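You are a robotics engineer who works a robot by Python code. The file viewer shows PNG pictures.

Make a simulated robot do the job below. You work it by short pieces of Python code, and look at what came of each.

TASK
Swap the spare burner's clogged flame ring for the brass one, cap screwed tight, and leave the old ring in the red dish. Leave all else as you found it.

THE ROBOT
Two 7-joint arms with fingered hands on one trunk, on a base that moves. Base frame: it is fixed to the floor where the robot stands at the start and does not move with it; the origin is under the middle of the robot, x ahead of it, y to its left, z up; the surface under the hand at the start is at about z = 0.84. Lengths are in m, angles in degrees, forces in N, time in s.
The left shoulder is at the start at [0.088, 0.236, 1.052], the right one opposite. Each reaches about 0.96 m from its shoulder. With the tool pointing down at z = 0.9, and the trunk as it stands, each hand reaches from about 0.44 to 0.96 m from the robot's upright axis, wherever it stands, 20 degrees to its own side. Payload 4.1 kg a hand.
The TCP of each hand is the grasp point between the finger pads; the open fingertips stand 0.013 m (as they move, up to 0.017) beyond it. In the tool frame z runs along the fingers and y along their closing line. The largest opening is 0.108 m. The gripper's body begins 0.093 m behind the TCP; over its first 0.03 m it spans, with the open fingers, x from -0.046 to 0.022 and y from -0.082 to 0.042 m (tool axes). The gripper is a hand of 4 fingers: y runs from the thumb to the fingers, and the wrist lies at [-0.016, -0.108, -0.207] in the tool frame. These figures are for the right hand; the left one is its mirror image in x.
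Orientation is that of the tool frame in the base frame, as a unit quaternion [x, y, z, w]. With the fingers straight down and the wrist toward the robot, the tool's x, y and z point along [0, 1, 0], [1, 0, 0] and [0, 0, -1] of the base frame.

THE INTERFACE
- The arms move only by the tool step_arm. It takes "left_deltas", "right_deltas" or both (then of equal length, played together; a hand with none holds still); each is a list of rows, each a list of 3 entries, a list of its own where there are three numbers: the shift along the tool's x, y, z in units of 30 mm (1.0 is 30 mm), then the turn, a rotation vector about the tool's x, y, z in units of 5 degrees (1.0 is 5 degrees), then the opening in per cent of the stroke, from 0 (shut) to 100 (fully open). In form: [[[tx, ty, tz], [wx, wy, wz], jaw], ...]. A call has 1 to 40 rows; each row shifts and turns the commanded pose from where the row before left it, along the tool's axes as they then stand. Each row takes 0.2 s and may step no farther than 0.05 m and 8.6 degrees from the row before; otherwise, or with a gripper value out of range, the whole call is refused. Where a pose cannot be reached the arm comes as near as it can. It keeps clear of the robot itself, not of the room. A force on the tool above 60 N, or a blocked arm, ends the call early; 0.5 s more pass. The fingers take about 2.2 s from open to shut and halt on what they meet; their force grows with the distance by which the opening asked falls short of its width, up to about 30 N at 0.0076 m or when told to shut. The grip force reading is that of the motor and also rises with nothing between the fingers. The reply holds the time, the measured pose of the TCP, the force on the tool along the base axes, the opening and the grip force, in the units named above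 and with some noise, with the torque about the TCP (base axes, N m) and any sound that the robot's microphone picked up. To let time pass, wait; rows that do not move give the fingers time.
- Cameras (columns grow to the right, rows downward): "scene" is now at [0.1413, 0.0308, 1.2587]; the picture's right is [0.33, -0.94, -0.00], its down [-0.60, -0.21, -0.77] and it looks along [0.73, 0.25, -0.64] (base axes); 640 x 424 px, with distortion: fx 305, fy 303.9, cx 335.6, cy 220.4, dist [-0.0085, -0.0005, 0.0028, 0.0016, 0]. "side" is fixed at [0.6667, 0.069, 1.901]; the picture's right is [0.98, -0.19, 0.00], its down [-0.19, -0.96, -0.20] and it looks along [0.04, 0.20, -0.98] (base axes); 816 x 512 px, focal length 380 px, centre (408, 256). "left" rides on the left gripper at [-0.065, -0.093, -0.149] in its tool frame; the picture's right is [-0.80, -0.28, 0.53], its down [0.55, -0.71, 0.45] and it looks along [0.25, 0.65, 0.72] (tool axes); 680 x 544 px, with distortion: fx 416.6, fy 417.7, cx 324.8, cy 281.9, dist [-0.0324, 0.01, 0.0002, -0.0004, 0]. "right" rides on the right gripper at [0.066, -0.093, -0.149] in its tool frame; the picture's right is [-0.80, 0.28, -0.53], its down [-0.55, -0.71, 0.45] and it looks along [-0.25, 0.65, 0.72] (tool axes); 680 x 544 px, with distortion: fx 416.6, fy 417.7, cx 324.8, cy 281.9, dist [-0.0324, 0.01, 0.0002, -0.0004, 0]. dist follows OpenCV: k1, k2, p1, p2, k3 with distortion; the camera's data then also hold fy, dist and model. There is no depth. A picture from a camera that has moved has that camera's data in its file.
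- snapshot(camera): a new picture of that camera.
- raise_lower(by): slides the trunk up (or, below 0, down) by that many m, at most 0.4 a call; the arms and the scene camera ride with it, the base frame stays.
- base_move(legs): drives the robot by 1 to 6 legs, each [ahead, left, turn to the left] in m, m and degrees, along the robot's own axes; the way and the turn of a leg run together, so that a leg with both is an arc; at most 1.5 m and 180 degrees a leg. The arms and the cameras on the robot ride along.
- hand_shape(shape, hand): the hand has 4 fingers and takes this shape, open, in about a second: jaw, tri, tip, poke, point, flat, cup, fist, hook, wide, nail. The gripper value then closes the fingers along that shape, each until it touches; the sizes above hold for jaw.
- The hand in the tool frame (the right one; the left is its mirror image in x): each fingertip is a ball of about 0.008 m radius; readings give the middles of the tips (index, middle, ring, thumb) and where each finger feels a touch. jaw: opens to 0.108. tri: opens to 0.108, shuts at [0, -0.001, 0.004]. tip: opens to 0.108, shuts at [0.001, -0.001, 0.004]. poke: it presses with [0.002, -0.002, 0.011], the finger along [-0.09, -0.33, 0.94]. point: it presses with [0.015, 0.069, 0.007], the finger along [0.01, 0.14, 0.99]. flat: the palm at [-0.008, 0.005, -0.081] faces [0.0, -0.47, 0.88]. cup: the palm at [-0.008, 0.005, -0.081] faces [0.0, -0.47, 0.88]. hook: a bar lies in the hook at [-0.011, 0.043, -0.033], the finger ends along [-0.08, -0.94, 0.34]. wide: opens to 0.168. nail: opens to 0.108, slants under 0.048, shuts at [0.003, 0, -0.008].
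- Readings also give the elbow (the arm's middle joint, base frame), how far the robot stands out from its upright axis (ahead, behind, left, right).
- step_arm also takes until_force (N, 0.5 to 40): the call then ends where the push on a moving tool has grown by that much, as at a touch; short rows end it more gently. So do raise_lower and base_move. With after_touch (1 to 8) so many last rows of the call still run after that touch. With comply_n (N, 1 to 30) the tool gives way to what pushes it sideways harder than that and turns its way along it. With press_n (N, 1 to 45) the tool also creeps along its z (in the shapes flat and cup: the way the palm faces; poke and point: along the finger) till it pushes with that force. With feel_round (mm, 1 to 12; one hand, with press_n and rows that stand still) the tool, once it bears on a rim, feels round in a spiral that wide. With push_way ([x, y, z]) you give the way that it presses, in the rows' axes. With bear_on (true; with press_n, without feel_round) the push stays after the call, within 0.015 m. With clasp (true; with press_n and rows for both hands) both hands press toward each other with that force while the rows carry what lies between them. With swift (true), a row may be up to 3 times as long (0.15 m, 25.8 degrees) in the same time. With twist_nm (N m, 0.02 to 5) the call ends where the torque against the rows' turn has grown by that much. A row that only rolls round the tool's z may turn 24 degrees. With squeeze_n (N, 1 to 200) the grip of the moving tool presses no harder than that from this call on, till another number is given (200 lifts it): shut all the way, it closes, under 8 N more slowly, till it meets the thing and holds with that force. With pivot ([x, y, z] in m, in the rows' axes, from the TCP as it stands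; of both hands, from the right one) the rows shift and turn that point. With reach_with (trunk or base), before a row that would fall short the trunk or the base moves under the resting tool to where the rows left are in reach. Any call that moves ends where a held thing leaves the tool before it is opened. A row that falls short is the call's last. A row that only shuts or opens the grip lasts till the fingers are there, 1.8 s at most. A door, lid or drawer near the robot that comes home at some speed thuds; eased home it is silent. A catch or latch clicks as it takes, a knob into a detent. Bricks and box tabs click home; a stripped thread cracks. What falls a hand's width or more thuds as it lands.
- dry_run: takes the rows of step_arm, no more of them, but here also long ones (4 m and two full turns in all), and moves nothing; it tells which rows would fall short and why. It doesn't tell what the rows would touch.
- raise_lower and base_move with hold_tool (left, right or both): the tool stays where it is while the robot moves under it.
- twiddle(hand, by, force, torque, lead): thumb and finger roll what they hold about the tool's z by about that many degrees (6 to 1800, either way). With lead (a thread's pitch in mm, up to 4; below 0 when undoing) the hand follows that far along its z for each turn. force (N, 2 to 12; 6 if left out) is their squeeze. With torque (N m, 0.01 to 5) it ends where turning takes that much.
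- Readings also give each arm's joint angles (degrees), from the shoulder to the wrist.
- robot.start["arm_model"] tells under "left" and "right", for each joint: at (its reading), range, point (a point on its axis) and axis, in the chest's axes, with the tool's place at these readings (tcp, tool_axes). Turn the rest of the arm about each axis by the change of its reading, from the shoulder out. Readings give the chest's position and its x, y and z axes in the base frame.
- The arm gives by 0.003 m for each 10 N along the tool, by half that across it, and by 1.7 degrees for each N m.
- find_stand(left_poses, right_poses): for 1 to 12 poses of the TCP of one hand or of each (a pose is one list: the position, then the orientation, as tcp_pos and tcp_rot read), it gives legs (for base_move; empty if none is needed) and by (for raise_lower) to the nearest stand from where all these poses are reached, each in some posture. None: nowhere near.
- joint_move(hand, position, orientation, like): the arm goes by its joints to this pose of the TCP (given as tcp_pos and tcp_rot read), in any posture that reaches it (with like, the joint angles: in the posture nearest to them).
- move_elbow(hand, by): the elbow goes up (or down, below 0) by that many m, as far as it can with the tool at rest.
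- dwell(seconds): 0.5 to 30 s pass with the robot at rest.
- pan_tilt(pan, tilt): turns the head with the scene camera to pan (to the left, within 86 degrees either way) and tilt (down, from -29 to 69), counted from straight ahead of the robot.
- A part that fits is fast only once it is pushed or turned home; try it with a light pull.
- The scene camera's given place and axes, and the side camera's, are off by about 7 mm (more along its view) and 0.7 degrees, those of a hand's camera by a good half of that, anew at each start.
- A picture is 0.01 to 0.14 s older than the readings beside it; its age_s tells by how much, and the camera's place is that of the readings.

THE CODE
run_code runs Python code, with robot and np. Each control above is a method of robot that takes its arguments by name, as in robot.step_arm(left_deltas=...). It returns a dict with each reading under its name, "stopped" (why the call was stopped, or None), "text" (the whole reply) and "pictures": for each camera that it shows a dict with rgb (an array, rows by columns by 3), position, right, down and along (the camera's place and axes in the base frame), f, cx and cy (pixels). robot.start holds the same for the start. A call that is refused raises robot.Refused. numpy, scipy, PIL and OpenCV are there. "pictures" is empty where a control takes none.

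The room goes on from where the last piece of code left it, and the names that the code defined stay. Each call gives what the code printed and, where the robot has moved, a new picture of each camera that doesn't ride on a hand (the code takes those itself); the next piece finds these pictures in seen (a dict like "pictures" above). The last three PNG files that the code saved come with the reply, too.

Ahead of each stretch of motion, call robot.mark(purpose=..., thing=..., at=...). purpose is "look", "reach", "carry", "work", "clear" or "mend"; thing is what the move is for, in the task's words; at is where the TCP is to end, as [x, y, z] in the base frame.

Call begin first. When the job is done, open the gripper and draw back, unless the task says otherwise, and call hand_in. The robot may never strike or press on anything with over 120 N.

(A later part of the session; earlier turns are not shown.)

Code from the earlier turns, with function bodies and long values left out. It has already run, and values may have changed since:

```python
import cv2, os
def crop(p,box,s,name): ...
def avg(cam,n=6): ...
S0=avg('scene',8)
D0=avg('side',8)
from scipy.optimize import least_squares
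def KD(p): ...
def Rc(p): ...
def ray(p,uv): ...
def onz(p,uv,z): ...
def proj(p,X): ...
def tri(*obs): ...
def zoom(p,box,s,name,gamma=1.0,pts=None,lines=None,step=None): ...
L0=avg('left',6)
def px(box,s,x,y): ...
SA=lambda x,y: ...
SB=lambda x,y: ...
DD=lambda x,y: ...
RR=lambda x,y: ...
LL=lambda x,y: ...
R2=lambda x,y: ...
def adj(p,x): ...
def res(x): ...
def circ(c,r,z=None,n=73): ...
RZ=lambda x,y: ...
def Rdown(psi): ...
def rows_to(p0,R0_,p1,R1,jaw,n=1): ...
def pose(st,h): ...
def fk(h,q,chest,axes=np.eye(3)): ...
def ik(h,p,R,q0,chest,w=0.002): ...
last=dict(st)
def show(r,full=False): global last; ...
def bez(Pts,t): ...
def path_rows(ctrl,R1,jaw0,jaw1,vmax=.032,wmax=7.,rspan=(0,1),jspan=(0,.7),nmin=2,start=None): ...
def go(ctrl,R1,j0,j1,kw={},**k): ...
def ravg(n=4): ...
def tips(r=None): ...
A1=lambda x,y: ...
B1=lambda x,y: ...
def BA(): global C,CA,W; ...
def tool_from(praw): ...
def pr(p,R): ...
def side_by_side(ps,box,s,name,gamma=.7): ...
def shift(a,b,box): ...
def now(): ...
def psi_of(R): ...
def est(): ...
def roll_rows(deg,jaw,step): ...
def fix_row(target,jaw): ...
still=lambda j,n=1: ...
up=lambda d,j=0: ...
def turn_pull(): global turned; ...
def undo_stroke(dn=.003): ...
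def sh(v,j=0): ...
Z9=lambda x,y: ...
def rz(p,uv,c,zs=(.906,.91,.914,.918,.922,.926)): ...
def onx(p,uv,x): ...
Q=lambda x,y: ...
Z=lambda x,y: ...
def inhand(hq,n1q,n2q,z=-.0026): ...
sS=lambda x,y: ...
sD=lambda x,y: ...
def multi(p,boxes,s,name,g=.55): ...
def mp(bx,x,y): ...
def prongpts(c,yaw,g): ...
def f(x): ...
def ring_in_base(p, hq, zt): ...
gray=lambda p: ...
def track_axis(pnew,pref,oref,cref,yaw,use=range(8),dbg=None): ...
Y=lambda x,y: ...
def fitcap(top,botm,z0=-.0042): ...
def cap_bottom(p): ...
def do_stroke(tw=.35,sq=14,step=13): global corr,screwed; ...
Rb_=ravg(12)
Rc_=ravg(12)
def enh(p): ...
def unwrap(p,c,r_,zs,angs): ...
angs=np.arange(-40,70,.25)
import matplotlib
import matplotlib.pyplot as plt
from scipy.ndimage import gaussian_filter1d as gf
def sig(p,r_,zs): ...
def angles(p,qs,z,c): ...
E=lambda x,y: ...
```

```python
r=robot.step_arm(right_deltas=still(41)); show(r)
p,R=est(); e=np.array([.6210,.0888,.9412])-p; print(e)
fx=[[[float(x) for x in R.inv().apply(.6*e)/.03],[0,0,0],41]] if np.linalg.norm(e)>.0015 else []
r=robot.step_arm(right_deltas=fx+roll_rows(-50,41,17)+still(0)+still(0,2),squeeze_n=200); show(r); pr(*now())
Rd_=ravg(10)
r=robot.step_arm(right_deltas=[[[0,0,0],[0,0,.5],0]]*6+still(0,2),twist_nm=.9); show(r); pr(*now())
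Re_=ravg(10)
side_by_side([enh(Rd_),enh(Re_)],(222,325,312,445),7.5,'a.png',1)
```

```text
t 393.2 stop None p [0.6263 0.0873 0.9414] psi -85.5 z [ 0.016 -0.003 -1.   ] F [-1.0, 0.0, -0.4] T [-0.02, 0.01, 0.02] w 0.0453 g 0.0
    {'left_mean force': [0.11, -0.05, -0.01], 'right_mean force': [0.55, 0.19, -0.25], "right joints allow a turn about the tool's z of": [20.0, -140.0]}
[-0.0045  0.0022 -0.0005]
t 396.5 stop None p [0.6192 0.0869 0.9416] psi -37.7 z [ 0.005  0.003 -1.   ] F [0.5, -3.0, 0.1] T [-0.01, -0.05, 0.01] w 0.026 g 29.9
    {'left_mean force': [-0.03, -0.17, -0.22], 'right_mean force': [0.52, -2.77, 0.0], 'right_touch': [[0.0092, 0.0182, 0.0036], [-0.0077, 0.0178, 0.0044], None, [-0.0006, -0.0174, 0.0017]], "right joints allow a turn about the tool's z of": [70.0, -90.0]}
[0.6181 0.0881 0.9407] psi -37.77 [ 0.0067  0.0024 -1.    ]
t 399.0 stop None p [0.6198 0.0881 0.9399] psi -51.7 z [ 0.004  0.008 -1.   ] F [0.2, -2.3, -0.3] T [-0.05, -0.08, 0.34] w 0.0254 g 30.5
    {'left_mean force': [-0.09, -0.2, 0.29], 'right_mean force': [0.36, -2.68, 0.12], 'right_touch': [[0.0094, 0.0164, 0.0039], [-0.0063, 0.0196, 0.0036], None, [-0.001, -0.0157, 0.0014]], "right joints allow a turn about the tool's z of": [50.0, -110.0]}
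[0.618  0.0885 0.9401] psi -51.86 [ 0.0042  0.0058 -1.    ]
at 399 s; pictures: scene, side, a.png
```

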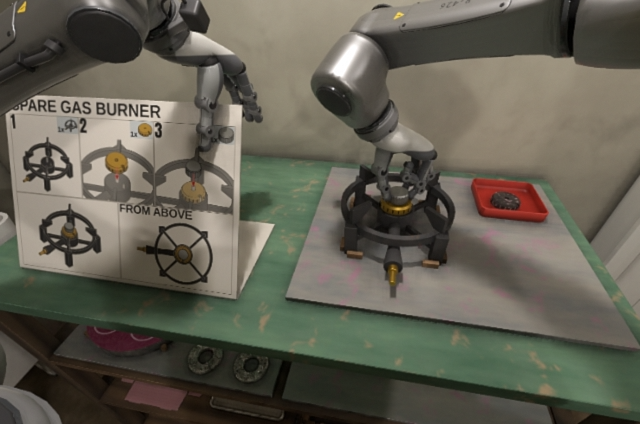

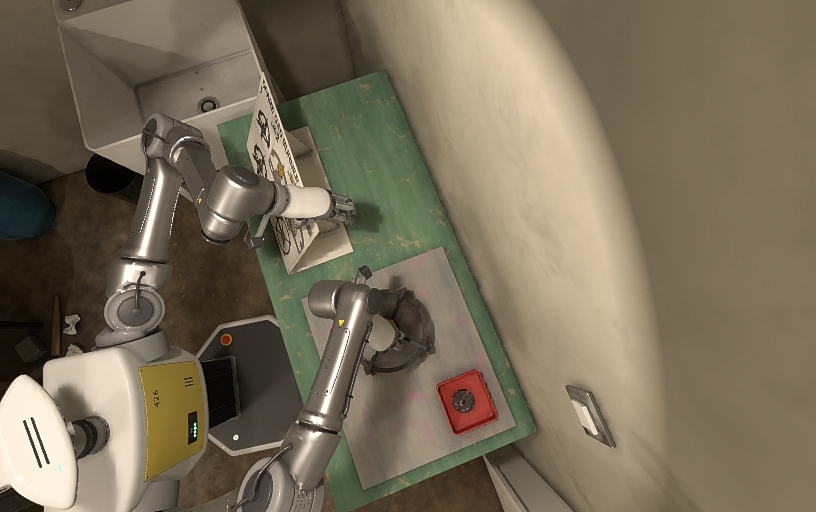

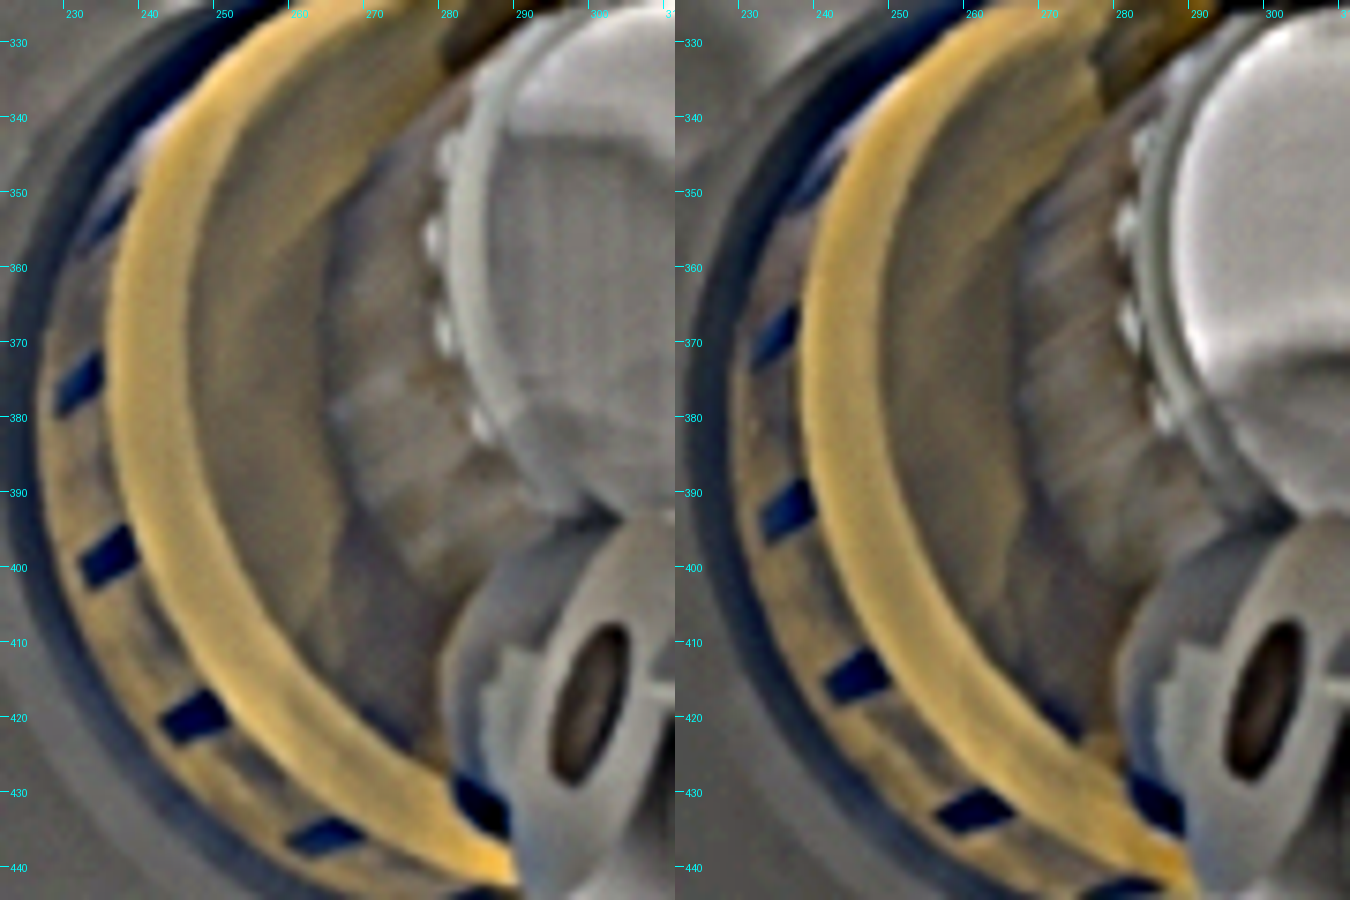

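```python
E=lambda x,y:px((222,325),7.5,x%675,y)
def phase(p,gl,po):
    Xp=np.array([onz(p,E(*q),.9172) for q in po])
    s=least_squares(lambda c:np.hypot(*(Xp[:,:2]-c).T)-.029,[.621,.088]); c=np.r_[s.x,0]
    k=angles(p,[E(*q) for q in gl],.9425,c)[0]; o=angles(p,[E(*q) for q in po],.9172,c)[0]
    print(c,'knurl',k,(k%15).round(1),'ports',o,(o%20).round(1))
phase(Rd_,[(449,152),(435,238),(446,333),(484,425)],[(80,383),(108,557),(193,717),(325,837)])
phase(Re_,[(1144,145),(1126,227),(1132,320),(1165,414)],[(775,337),(786,513),(857,676),(973,809)])
r=robot.step_arm(right_deltas=[[[0,0,0],[0,0,.5],0]]*8+still(0,2),twist_nm=.6); show(r); pr(*now())
Rf_=ravg(10)
side_by_side([enh(Re_),enh(Rf_)],(222,325,312,445),7.5,'a.png',1)
```

```text
[0.6201 0.0894 0.    ] knurl [ 59.   74.8  90.8 106.8] [14.  14.8  0.8  1.8] ports [ 78.5  98.5 118.5 138.8] [18.5 18.5 18.5 18.8]
[0.6196 0.0887 0.    ] knurl [42.9 58.1 73.7 89.6] [12.9 13.1 13.7 14.6] ports [ 58.7  79.   98.7 118.4] [18.7 19.  18.7 18.4]
t 402.7 stop None p [0.6199 0.0897 0.9409] psi -71.2 z [ 0.012  0.002 -1.   ] F [8.9, 2.0, 0.0] T [-0.1, -0.1, 0.76] w 0.0241 g 30.4
    {'left_mean force': [-0.18, -0.14, 0.18], 'right_mean force': [8.23, 1.27, -0.01], 'right_touch': [[0.0085, 0.0166, 0.0042], [-0.0081, 0.0188, 0.0049], None, [-0.0002, -0.0168, 0.0022]], "right joints allow a turn about the tool's z of": [30.0, -130.0]}
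[0.6205 0.0913 0.9403] psi -71.36 [ 0.0126  0.003  -0.9999]
at 403 s; pictures: scene, side, a.png
```

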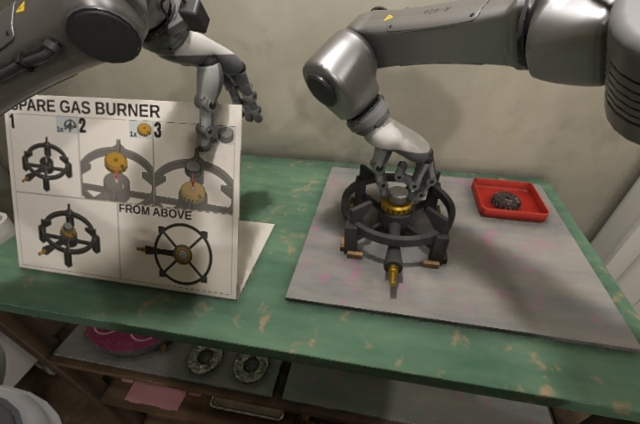

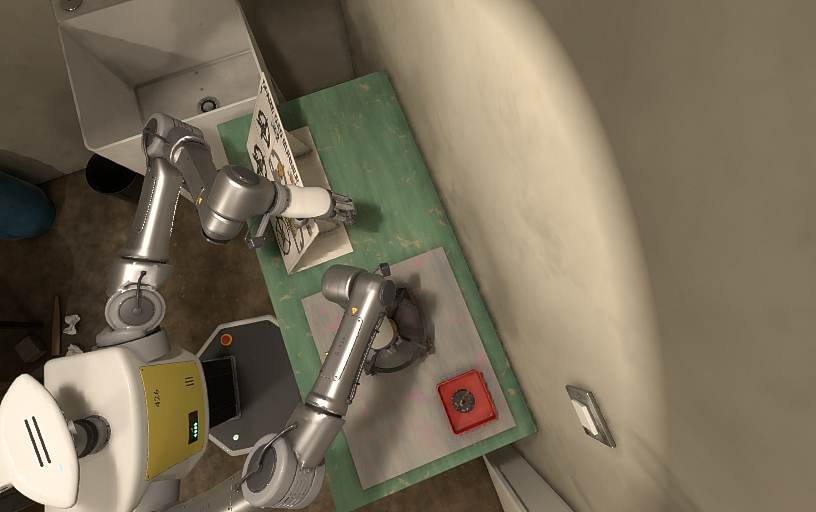

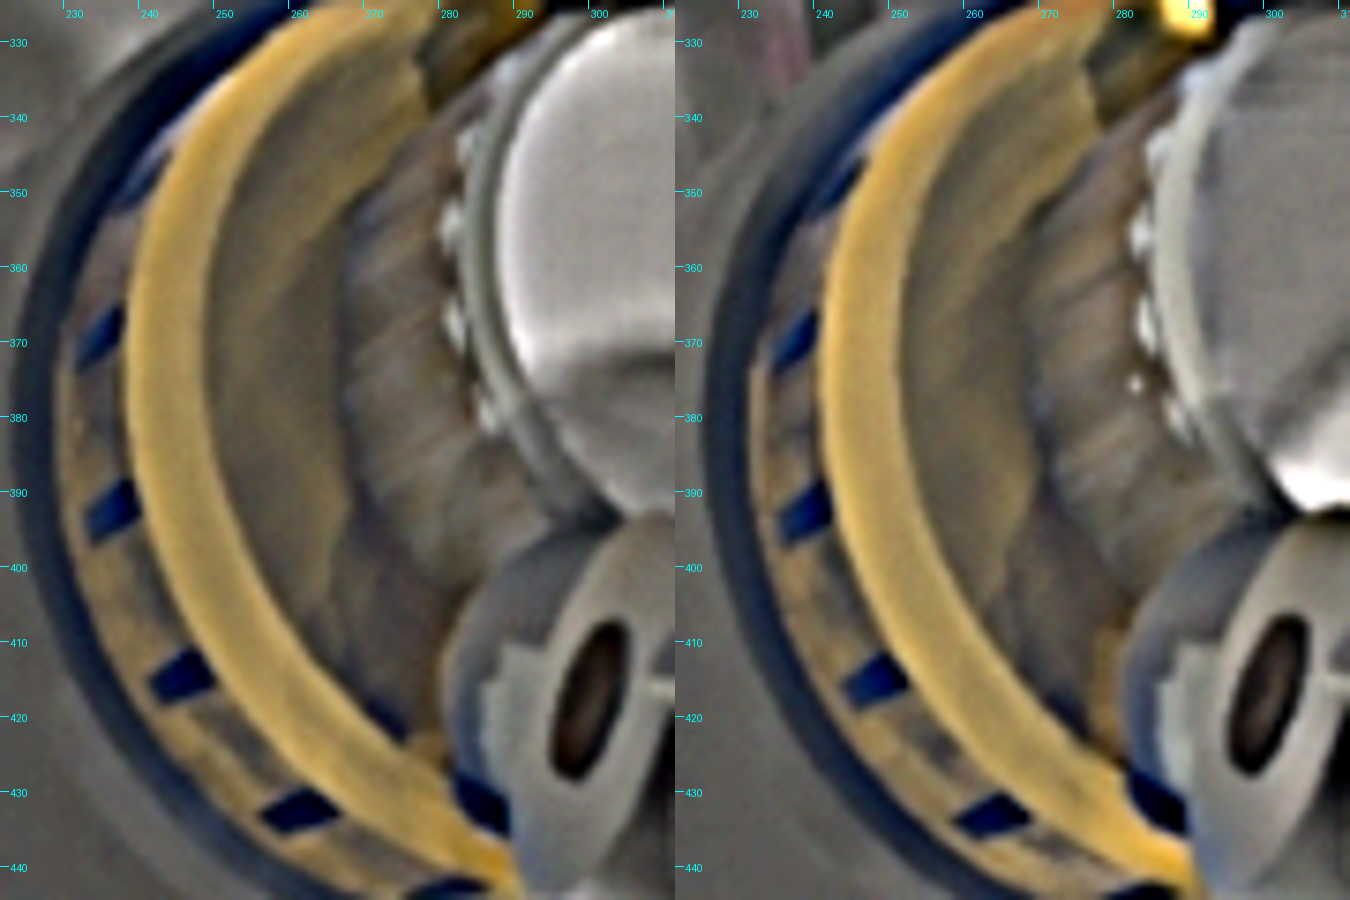

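```python
print(last['text'][-500:])
phase(Rf_,[(1157,152),(1141,232),(1147,323),(1180,420)],[(795,340),(806,515),(875,680),(991,815)])
robot.mark(purpose='clear',thing='cap',at=[.575,-.12,1.04])
r=robot.step_arm(right_deltas=still(55)); show(r); pr(*now())
Rg_=ravg(10)
side_by_side([enh(Rf_),enh(Rg_)],(222,325,312,445),7.5,'a.png',1)
zoom(Rg_,(205,285,385,475),6,'b.png',0.6)
```

```text
81, 0.0188, 0.0049], -, [-0.0002, -0.0168, 0.0022]]
right_joint angles: [118.5, 11.2, -102.1, 55.3, -78.4, 103.2, -50.1]
right_elbow: [0.4253, -0.1102, 1.2212]
right joints allow a turn about the tool's z of: [30.0, -130.0]
trunk travel left (down, up): [-0.552, 0.388]
robot x, y, heading: [0.0017, -0.001, 0.4]
stands out: [0.677, 0.289, 0.669, 0.31]
chest position: [0.0057, 0.0026, 1.0446]
chest axes: [[1.0, 0.0, -0.0054], [0.0, 1.0, -0.0026], [0.0054, 0.0026, 1.0]]
head pan, tilt: [19.1, 39.5]
[0.621  0.0903 0.    ] knurl [23.4 38.1 53.3 69.5] [8.4 8.1 8.3 9.5] ports [38.3 58.7 78.5 98.5] [18.3 18.7 18.5 18.5]
t 405.6 stop None p [0.62   0.0893 0.9406] psi -69.2 z [ 0.013 -0.002 -1.   ] F [0.3, -0.4, -0.2] T [0.0, 0.01, 0.02] w 0.0597 g 0.0
    {'left_mean force': [-0.29, 0.02, -0.08], 'right_mean force': [0.58, 0.36, 0.11], 'right hand out of reach, approached as far as the arm can': "row 1 (row 1: the arm can't take that pose from this posture; short by 0.0 m and 3.0 degrees)", "right joints allow a turn about the tool's z of": [40.0, -120.0]}
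[0.62   0.0895 0.9388] psi -69.24 [ 0.0108 -0.0031 -0.9999]
at 406 s; pictures: scene, side, a.png, b.png
```

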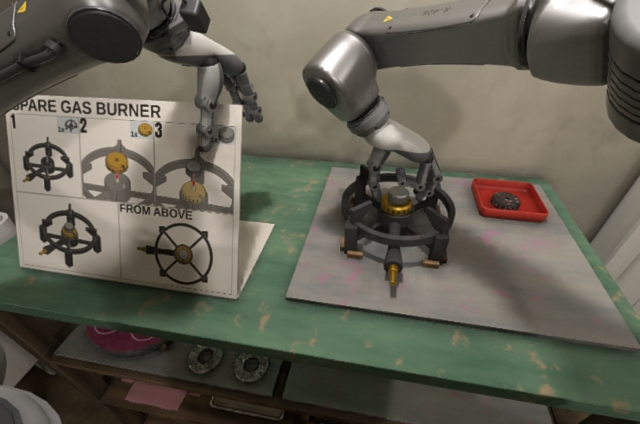

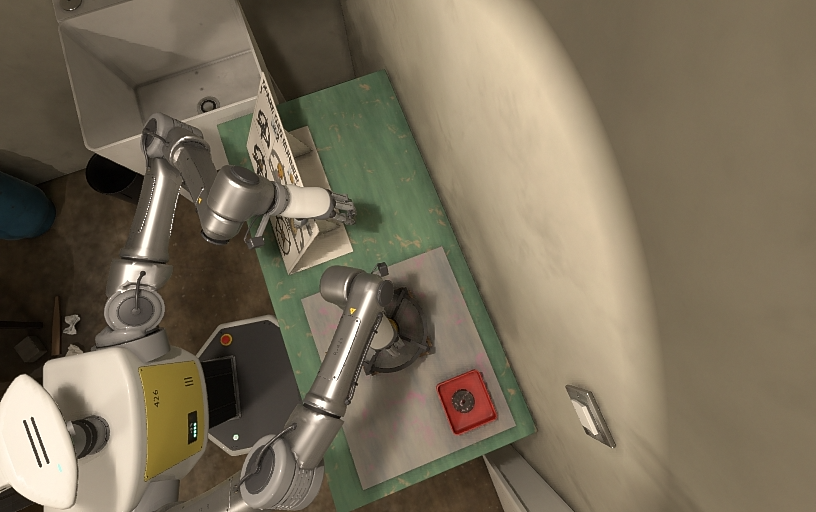

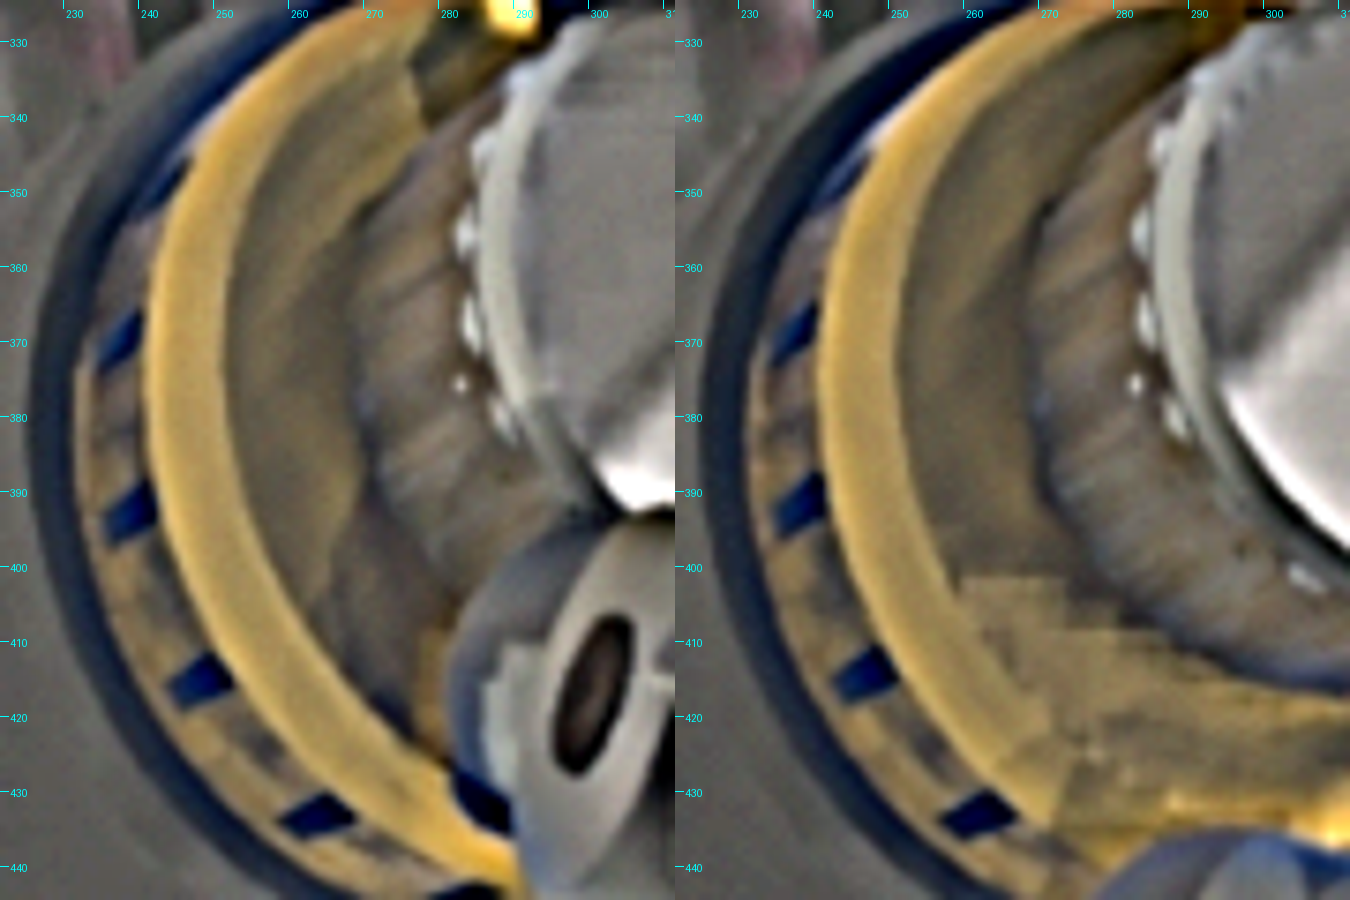

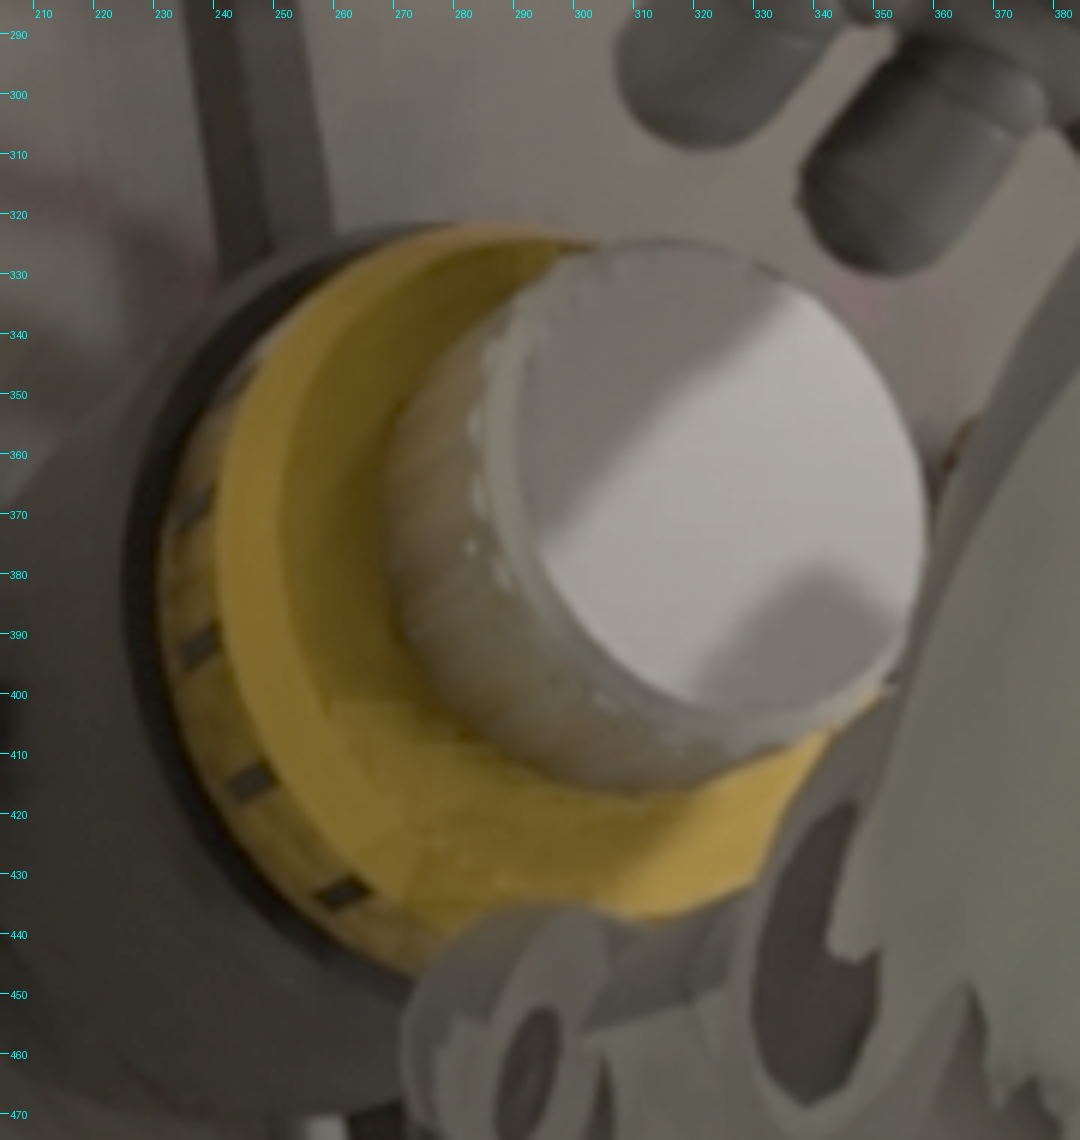

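```python
p,R=est()
rows=path_rows([[p[0],p[1],1.01],[p[0],p[1],1.045],[.575,-.12,1.04]],Rdown(-15),55,100,start=(p,R),vmax=.034,wmax=8,rspan=(.2,1),jspan=(.35,1))
d=robot.dry_run(right_deltas=rows); print(d['text']); print(path_rows.tr[:6])
if 'every row is in reach' in d['text']:
    r=robot.step_arm(right_deltas=rows); show(r); print(r['left_tcp_pos'],r['left_ft_force'])
    S9=avg('scene',8); D9=avg('side',8); L10=avg('left',8)
    side_by_side([S0,S9],(330,155,560,305),3,'a.png',.8)
    side_by_side([L0,L10],(625,75,680,180),10,'b.png')
    side_by_side([D0,D9],(235,60,530,445),2.3,'c.png',.9)
```

```text
every row is in reach
right fingertips at the last pose, as now bent (base frame): [[0.613, -0.121, 1.038], [0.608, -0.139, 1.037], [0.56, -0.145, 1.101], [0.536, -0.114, 1.038]]
[[0.62   0.0894 0.9449]
 [0.62   0.0892 0.9603]
 [0.6193 0.0861 0.9858]
 [0.6161 0.0711 1.012 ]
 [0.6104 0.0448 1.0269]
 [0.6041 0.0155 1.0342]]
t 408.5 stop None p [ 0.5736 -0.1213  1.0415] psi -14.8 z [ 0.003 -0.    -1.   ] F [-0.6, -0.4, -0.1] T [0.02, 0.01, -0.05] w 0.1045 g 0.0
    {"right joints allow a turn about the tool's z of": [300.0, -60.0]}
[0.5325, 0.3507, 1.0602] [-0.1, 0.3, -1.3]
at 408 s; pictures: scene, side, a.png, b.png, c.png
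```

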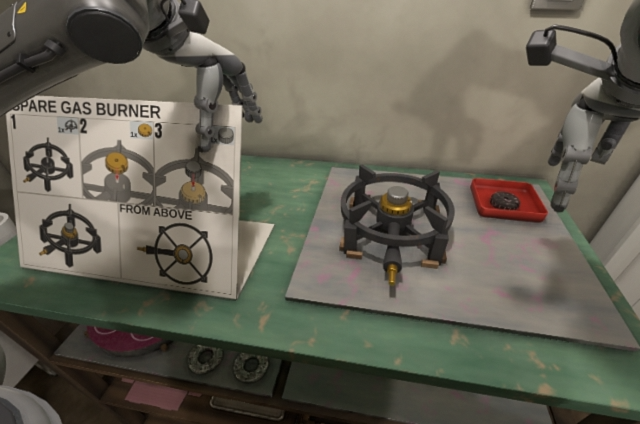

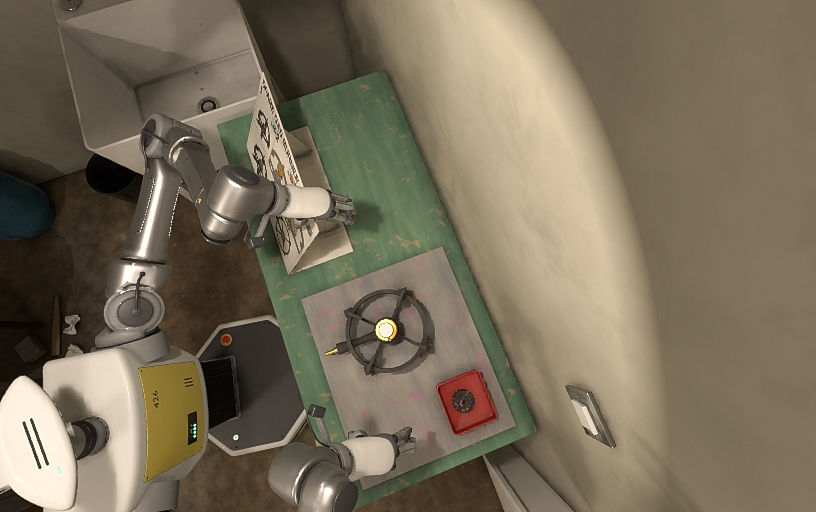

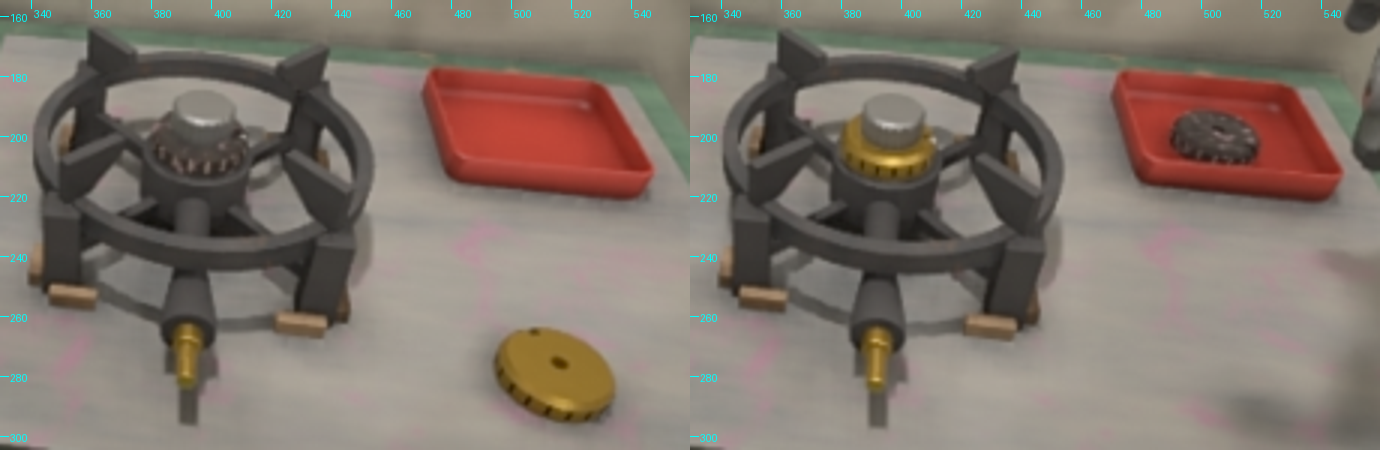

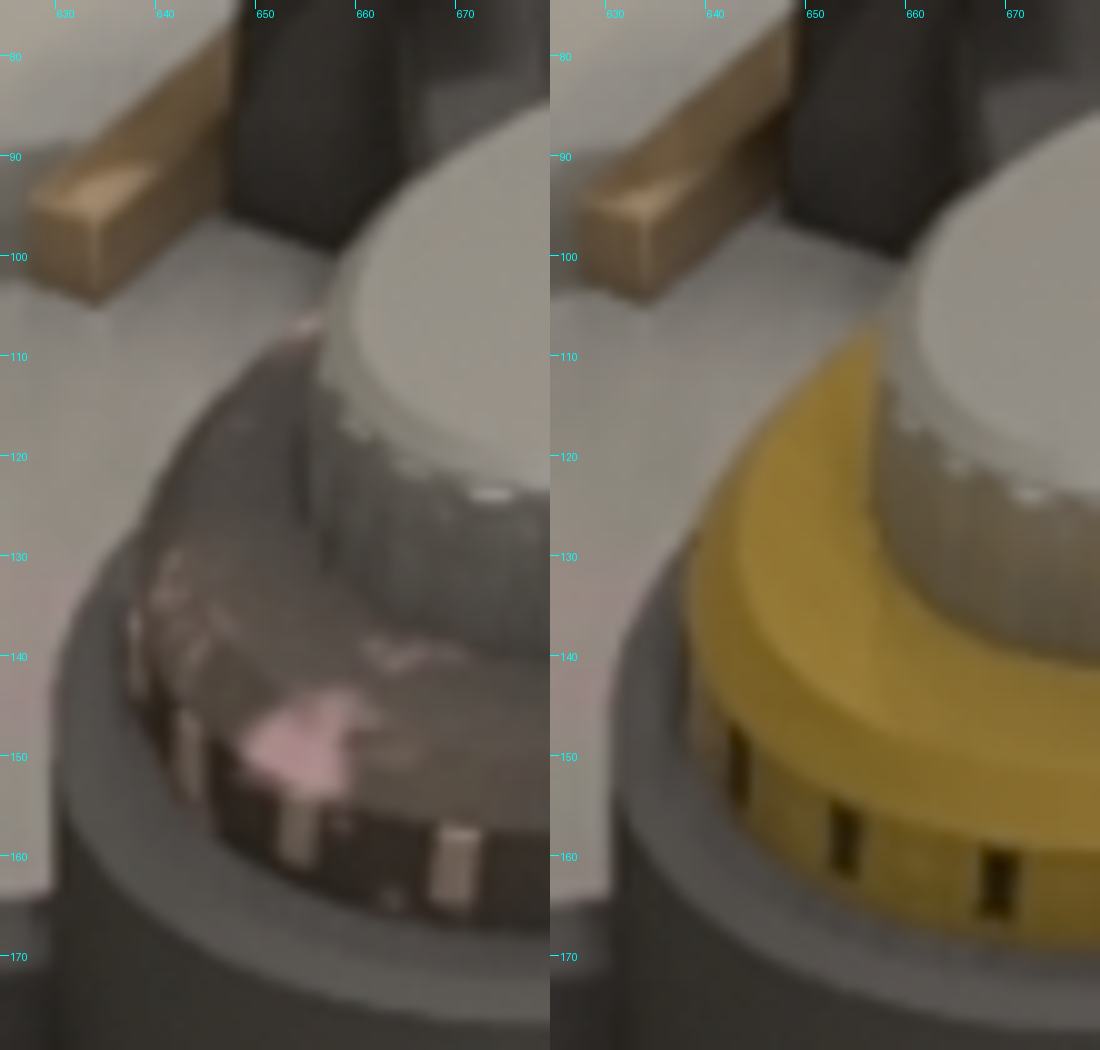

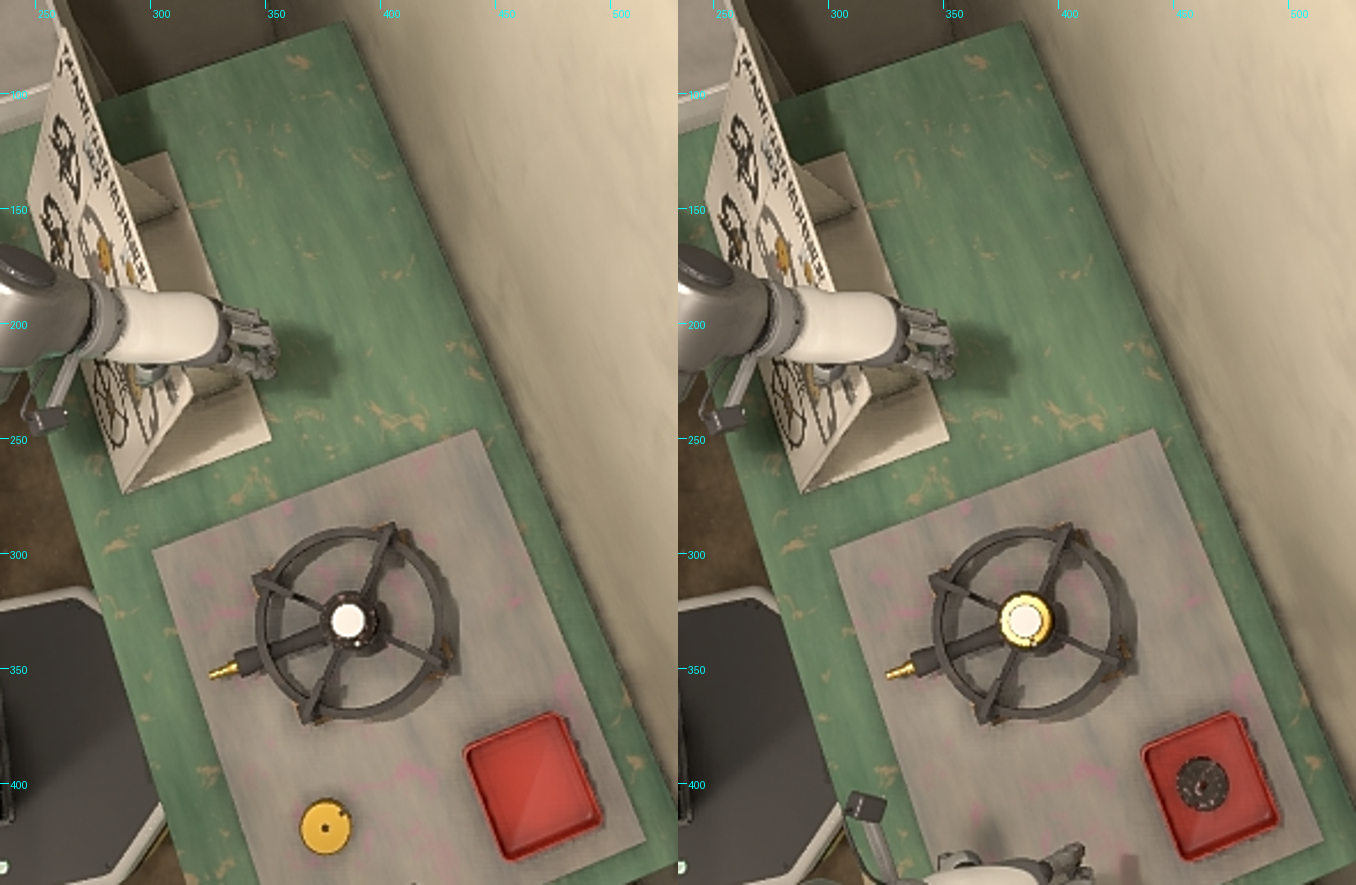

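Request:
hand_in()

```text
Handed in.
```

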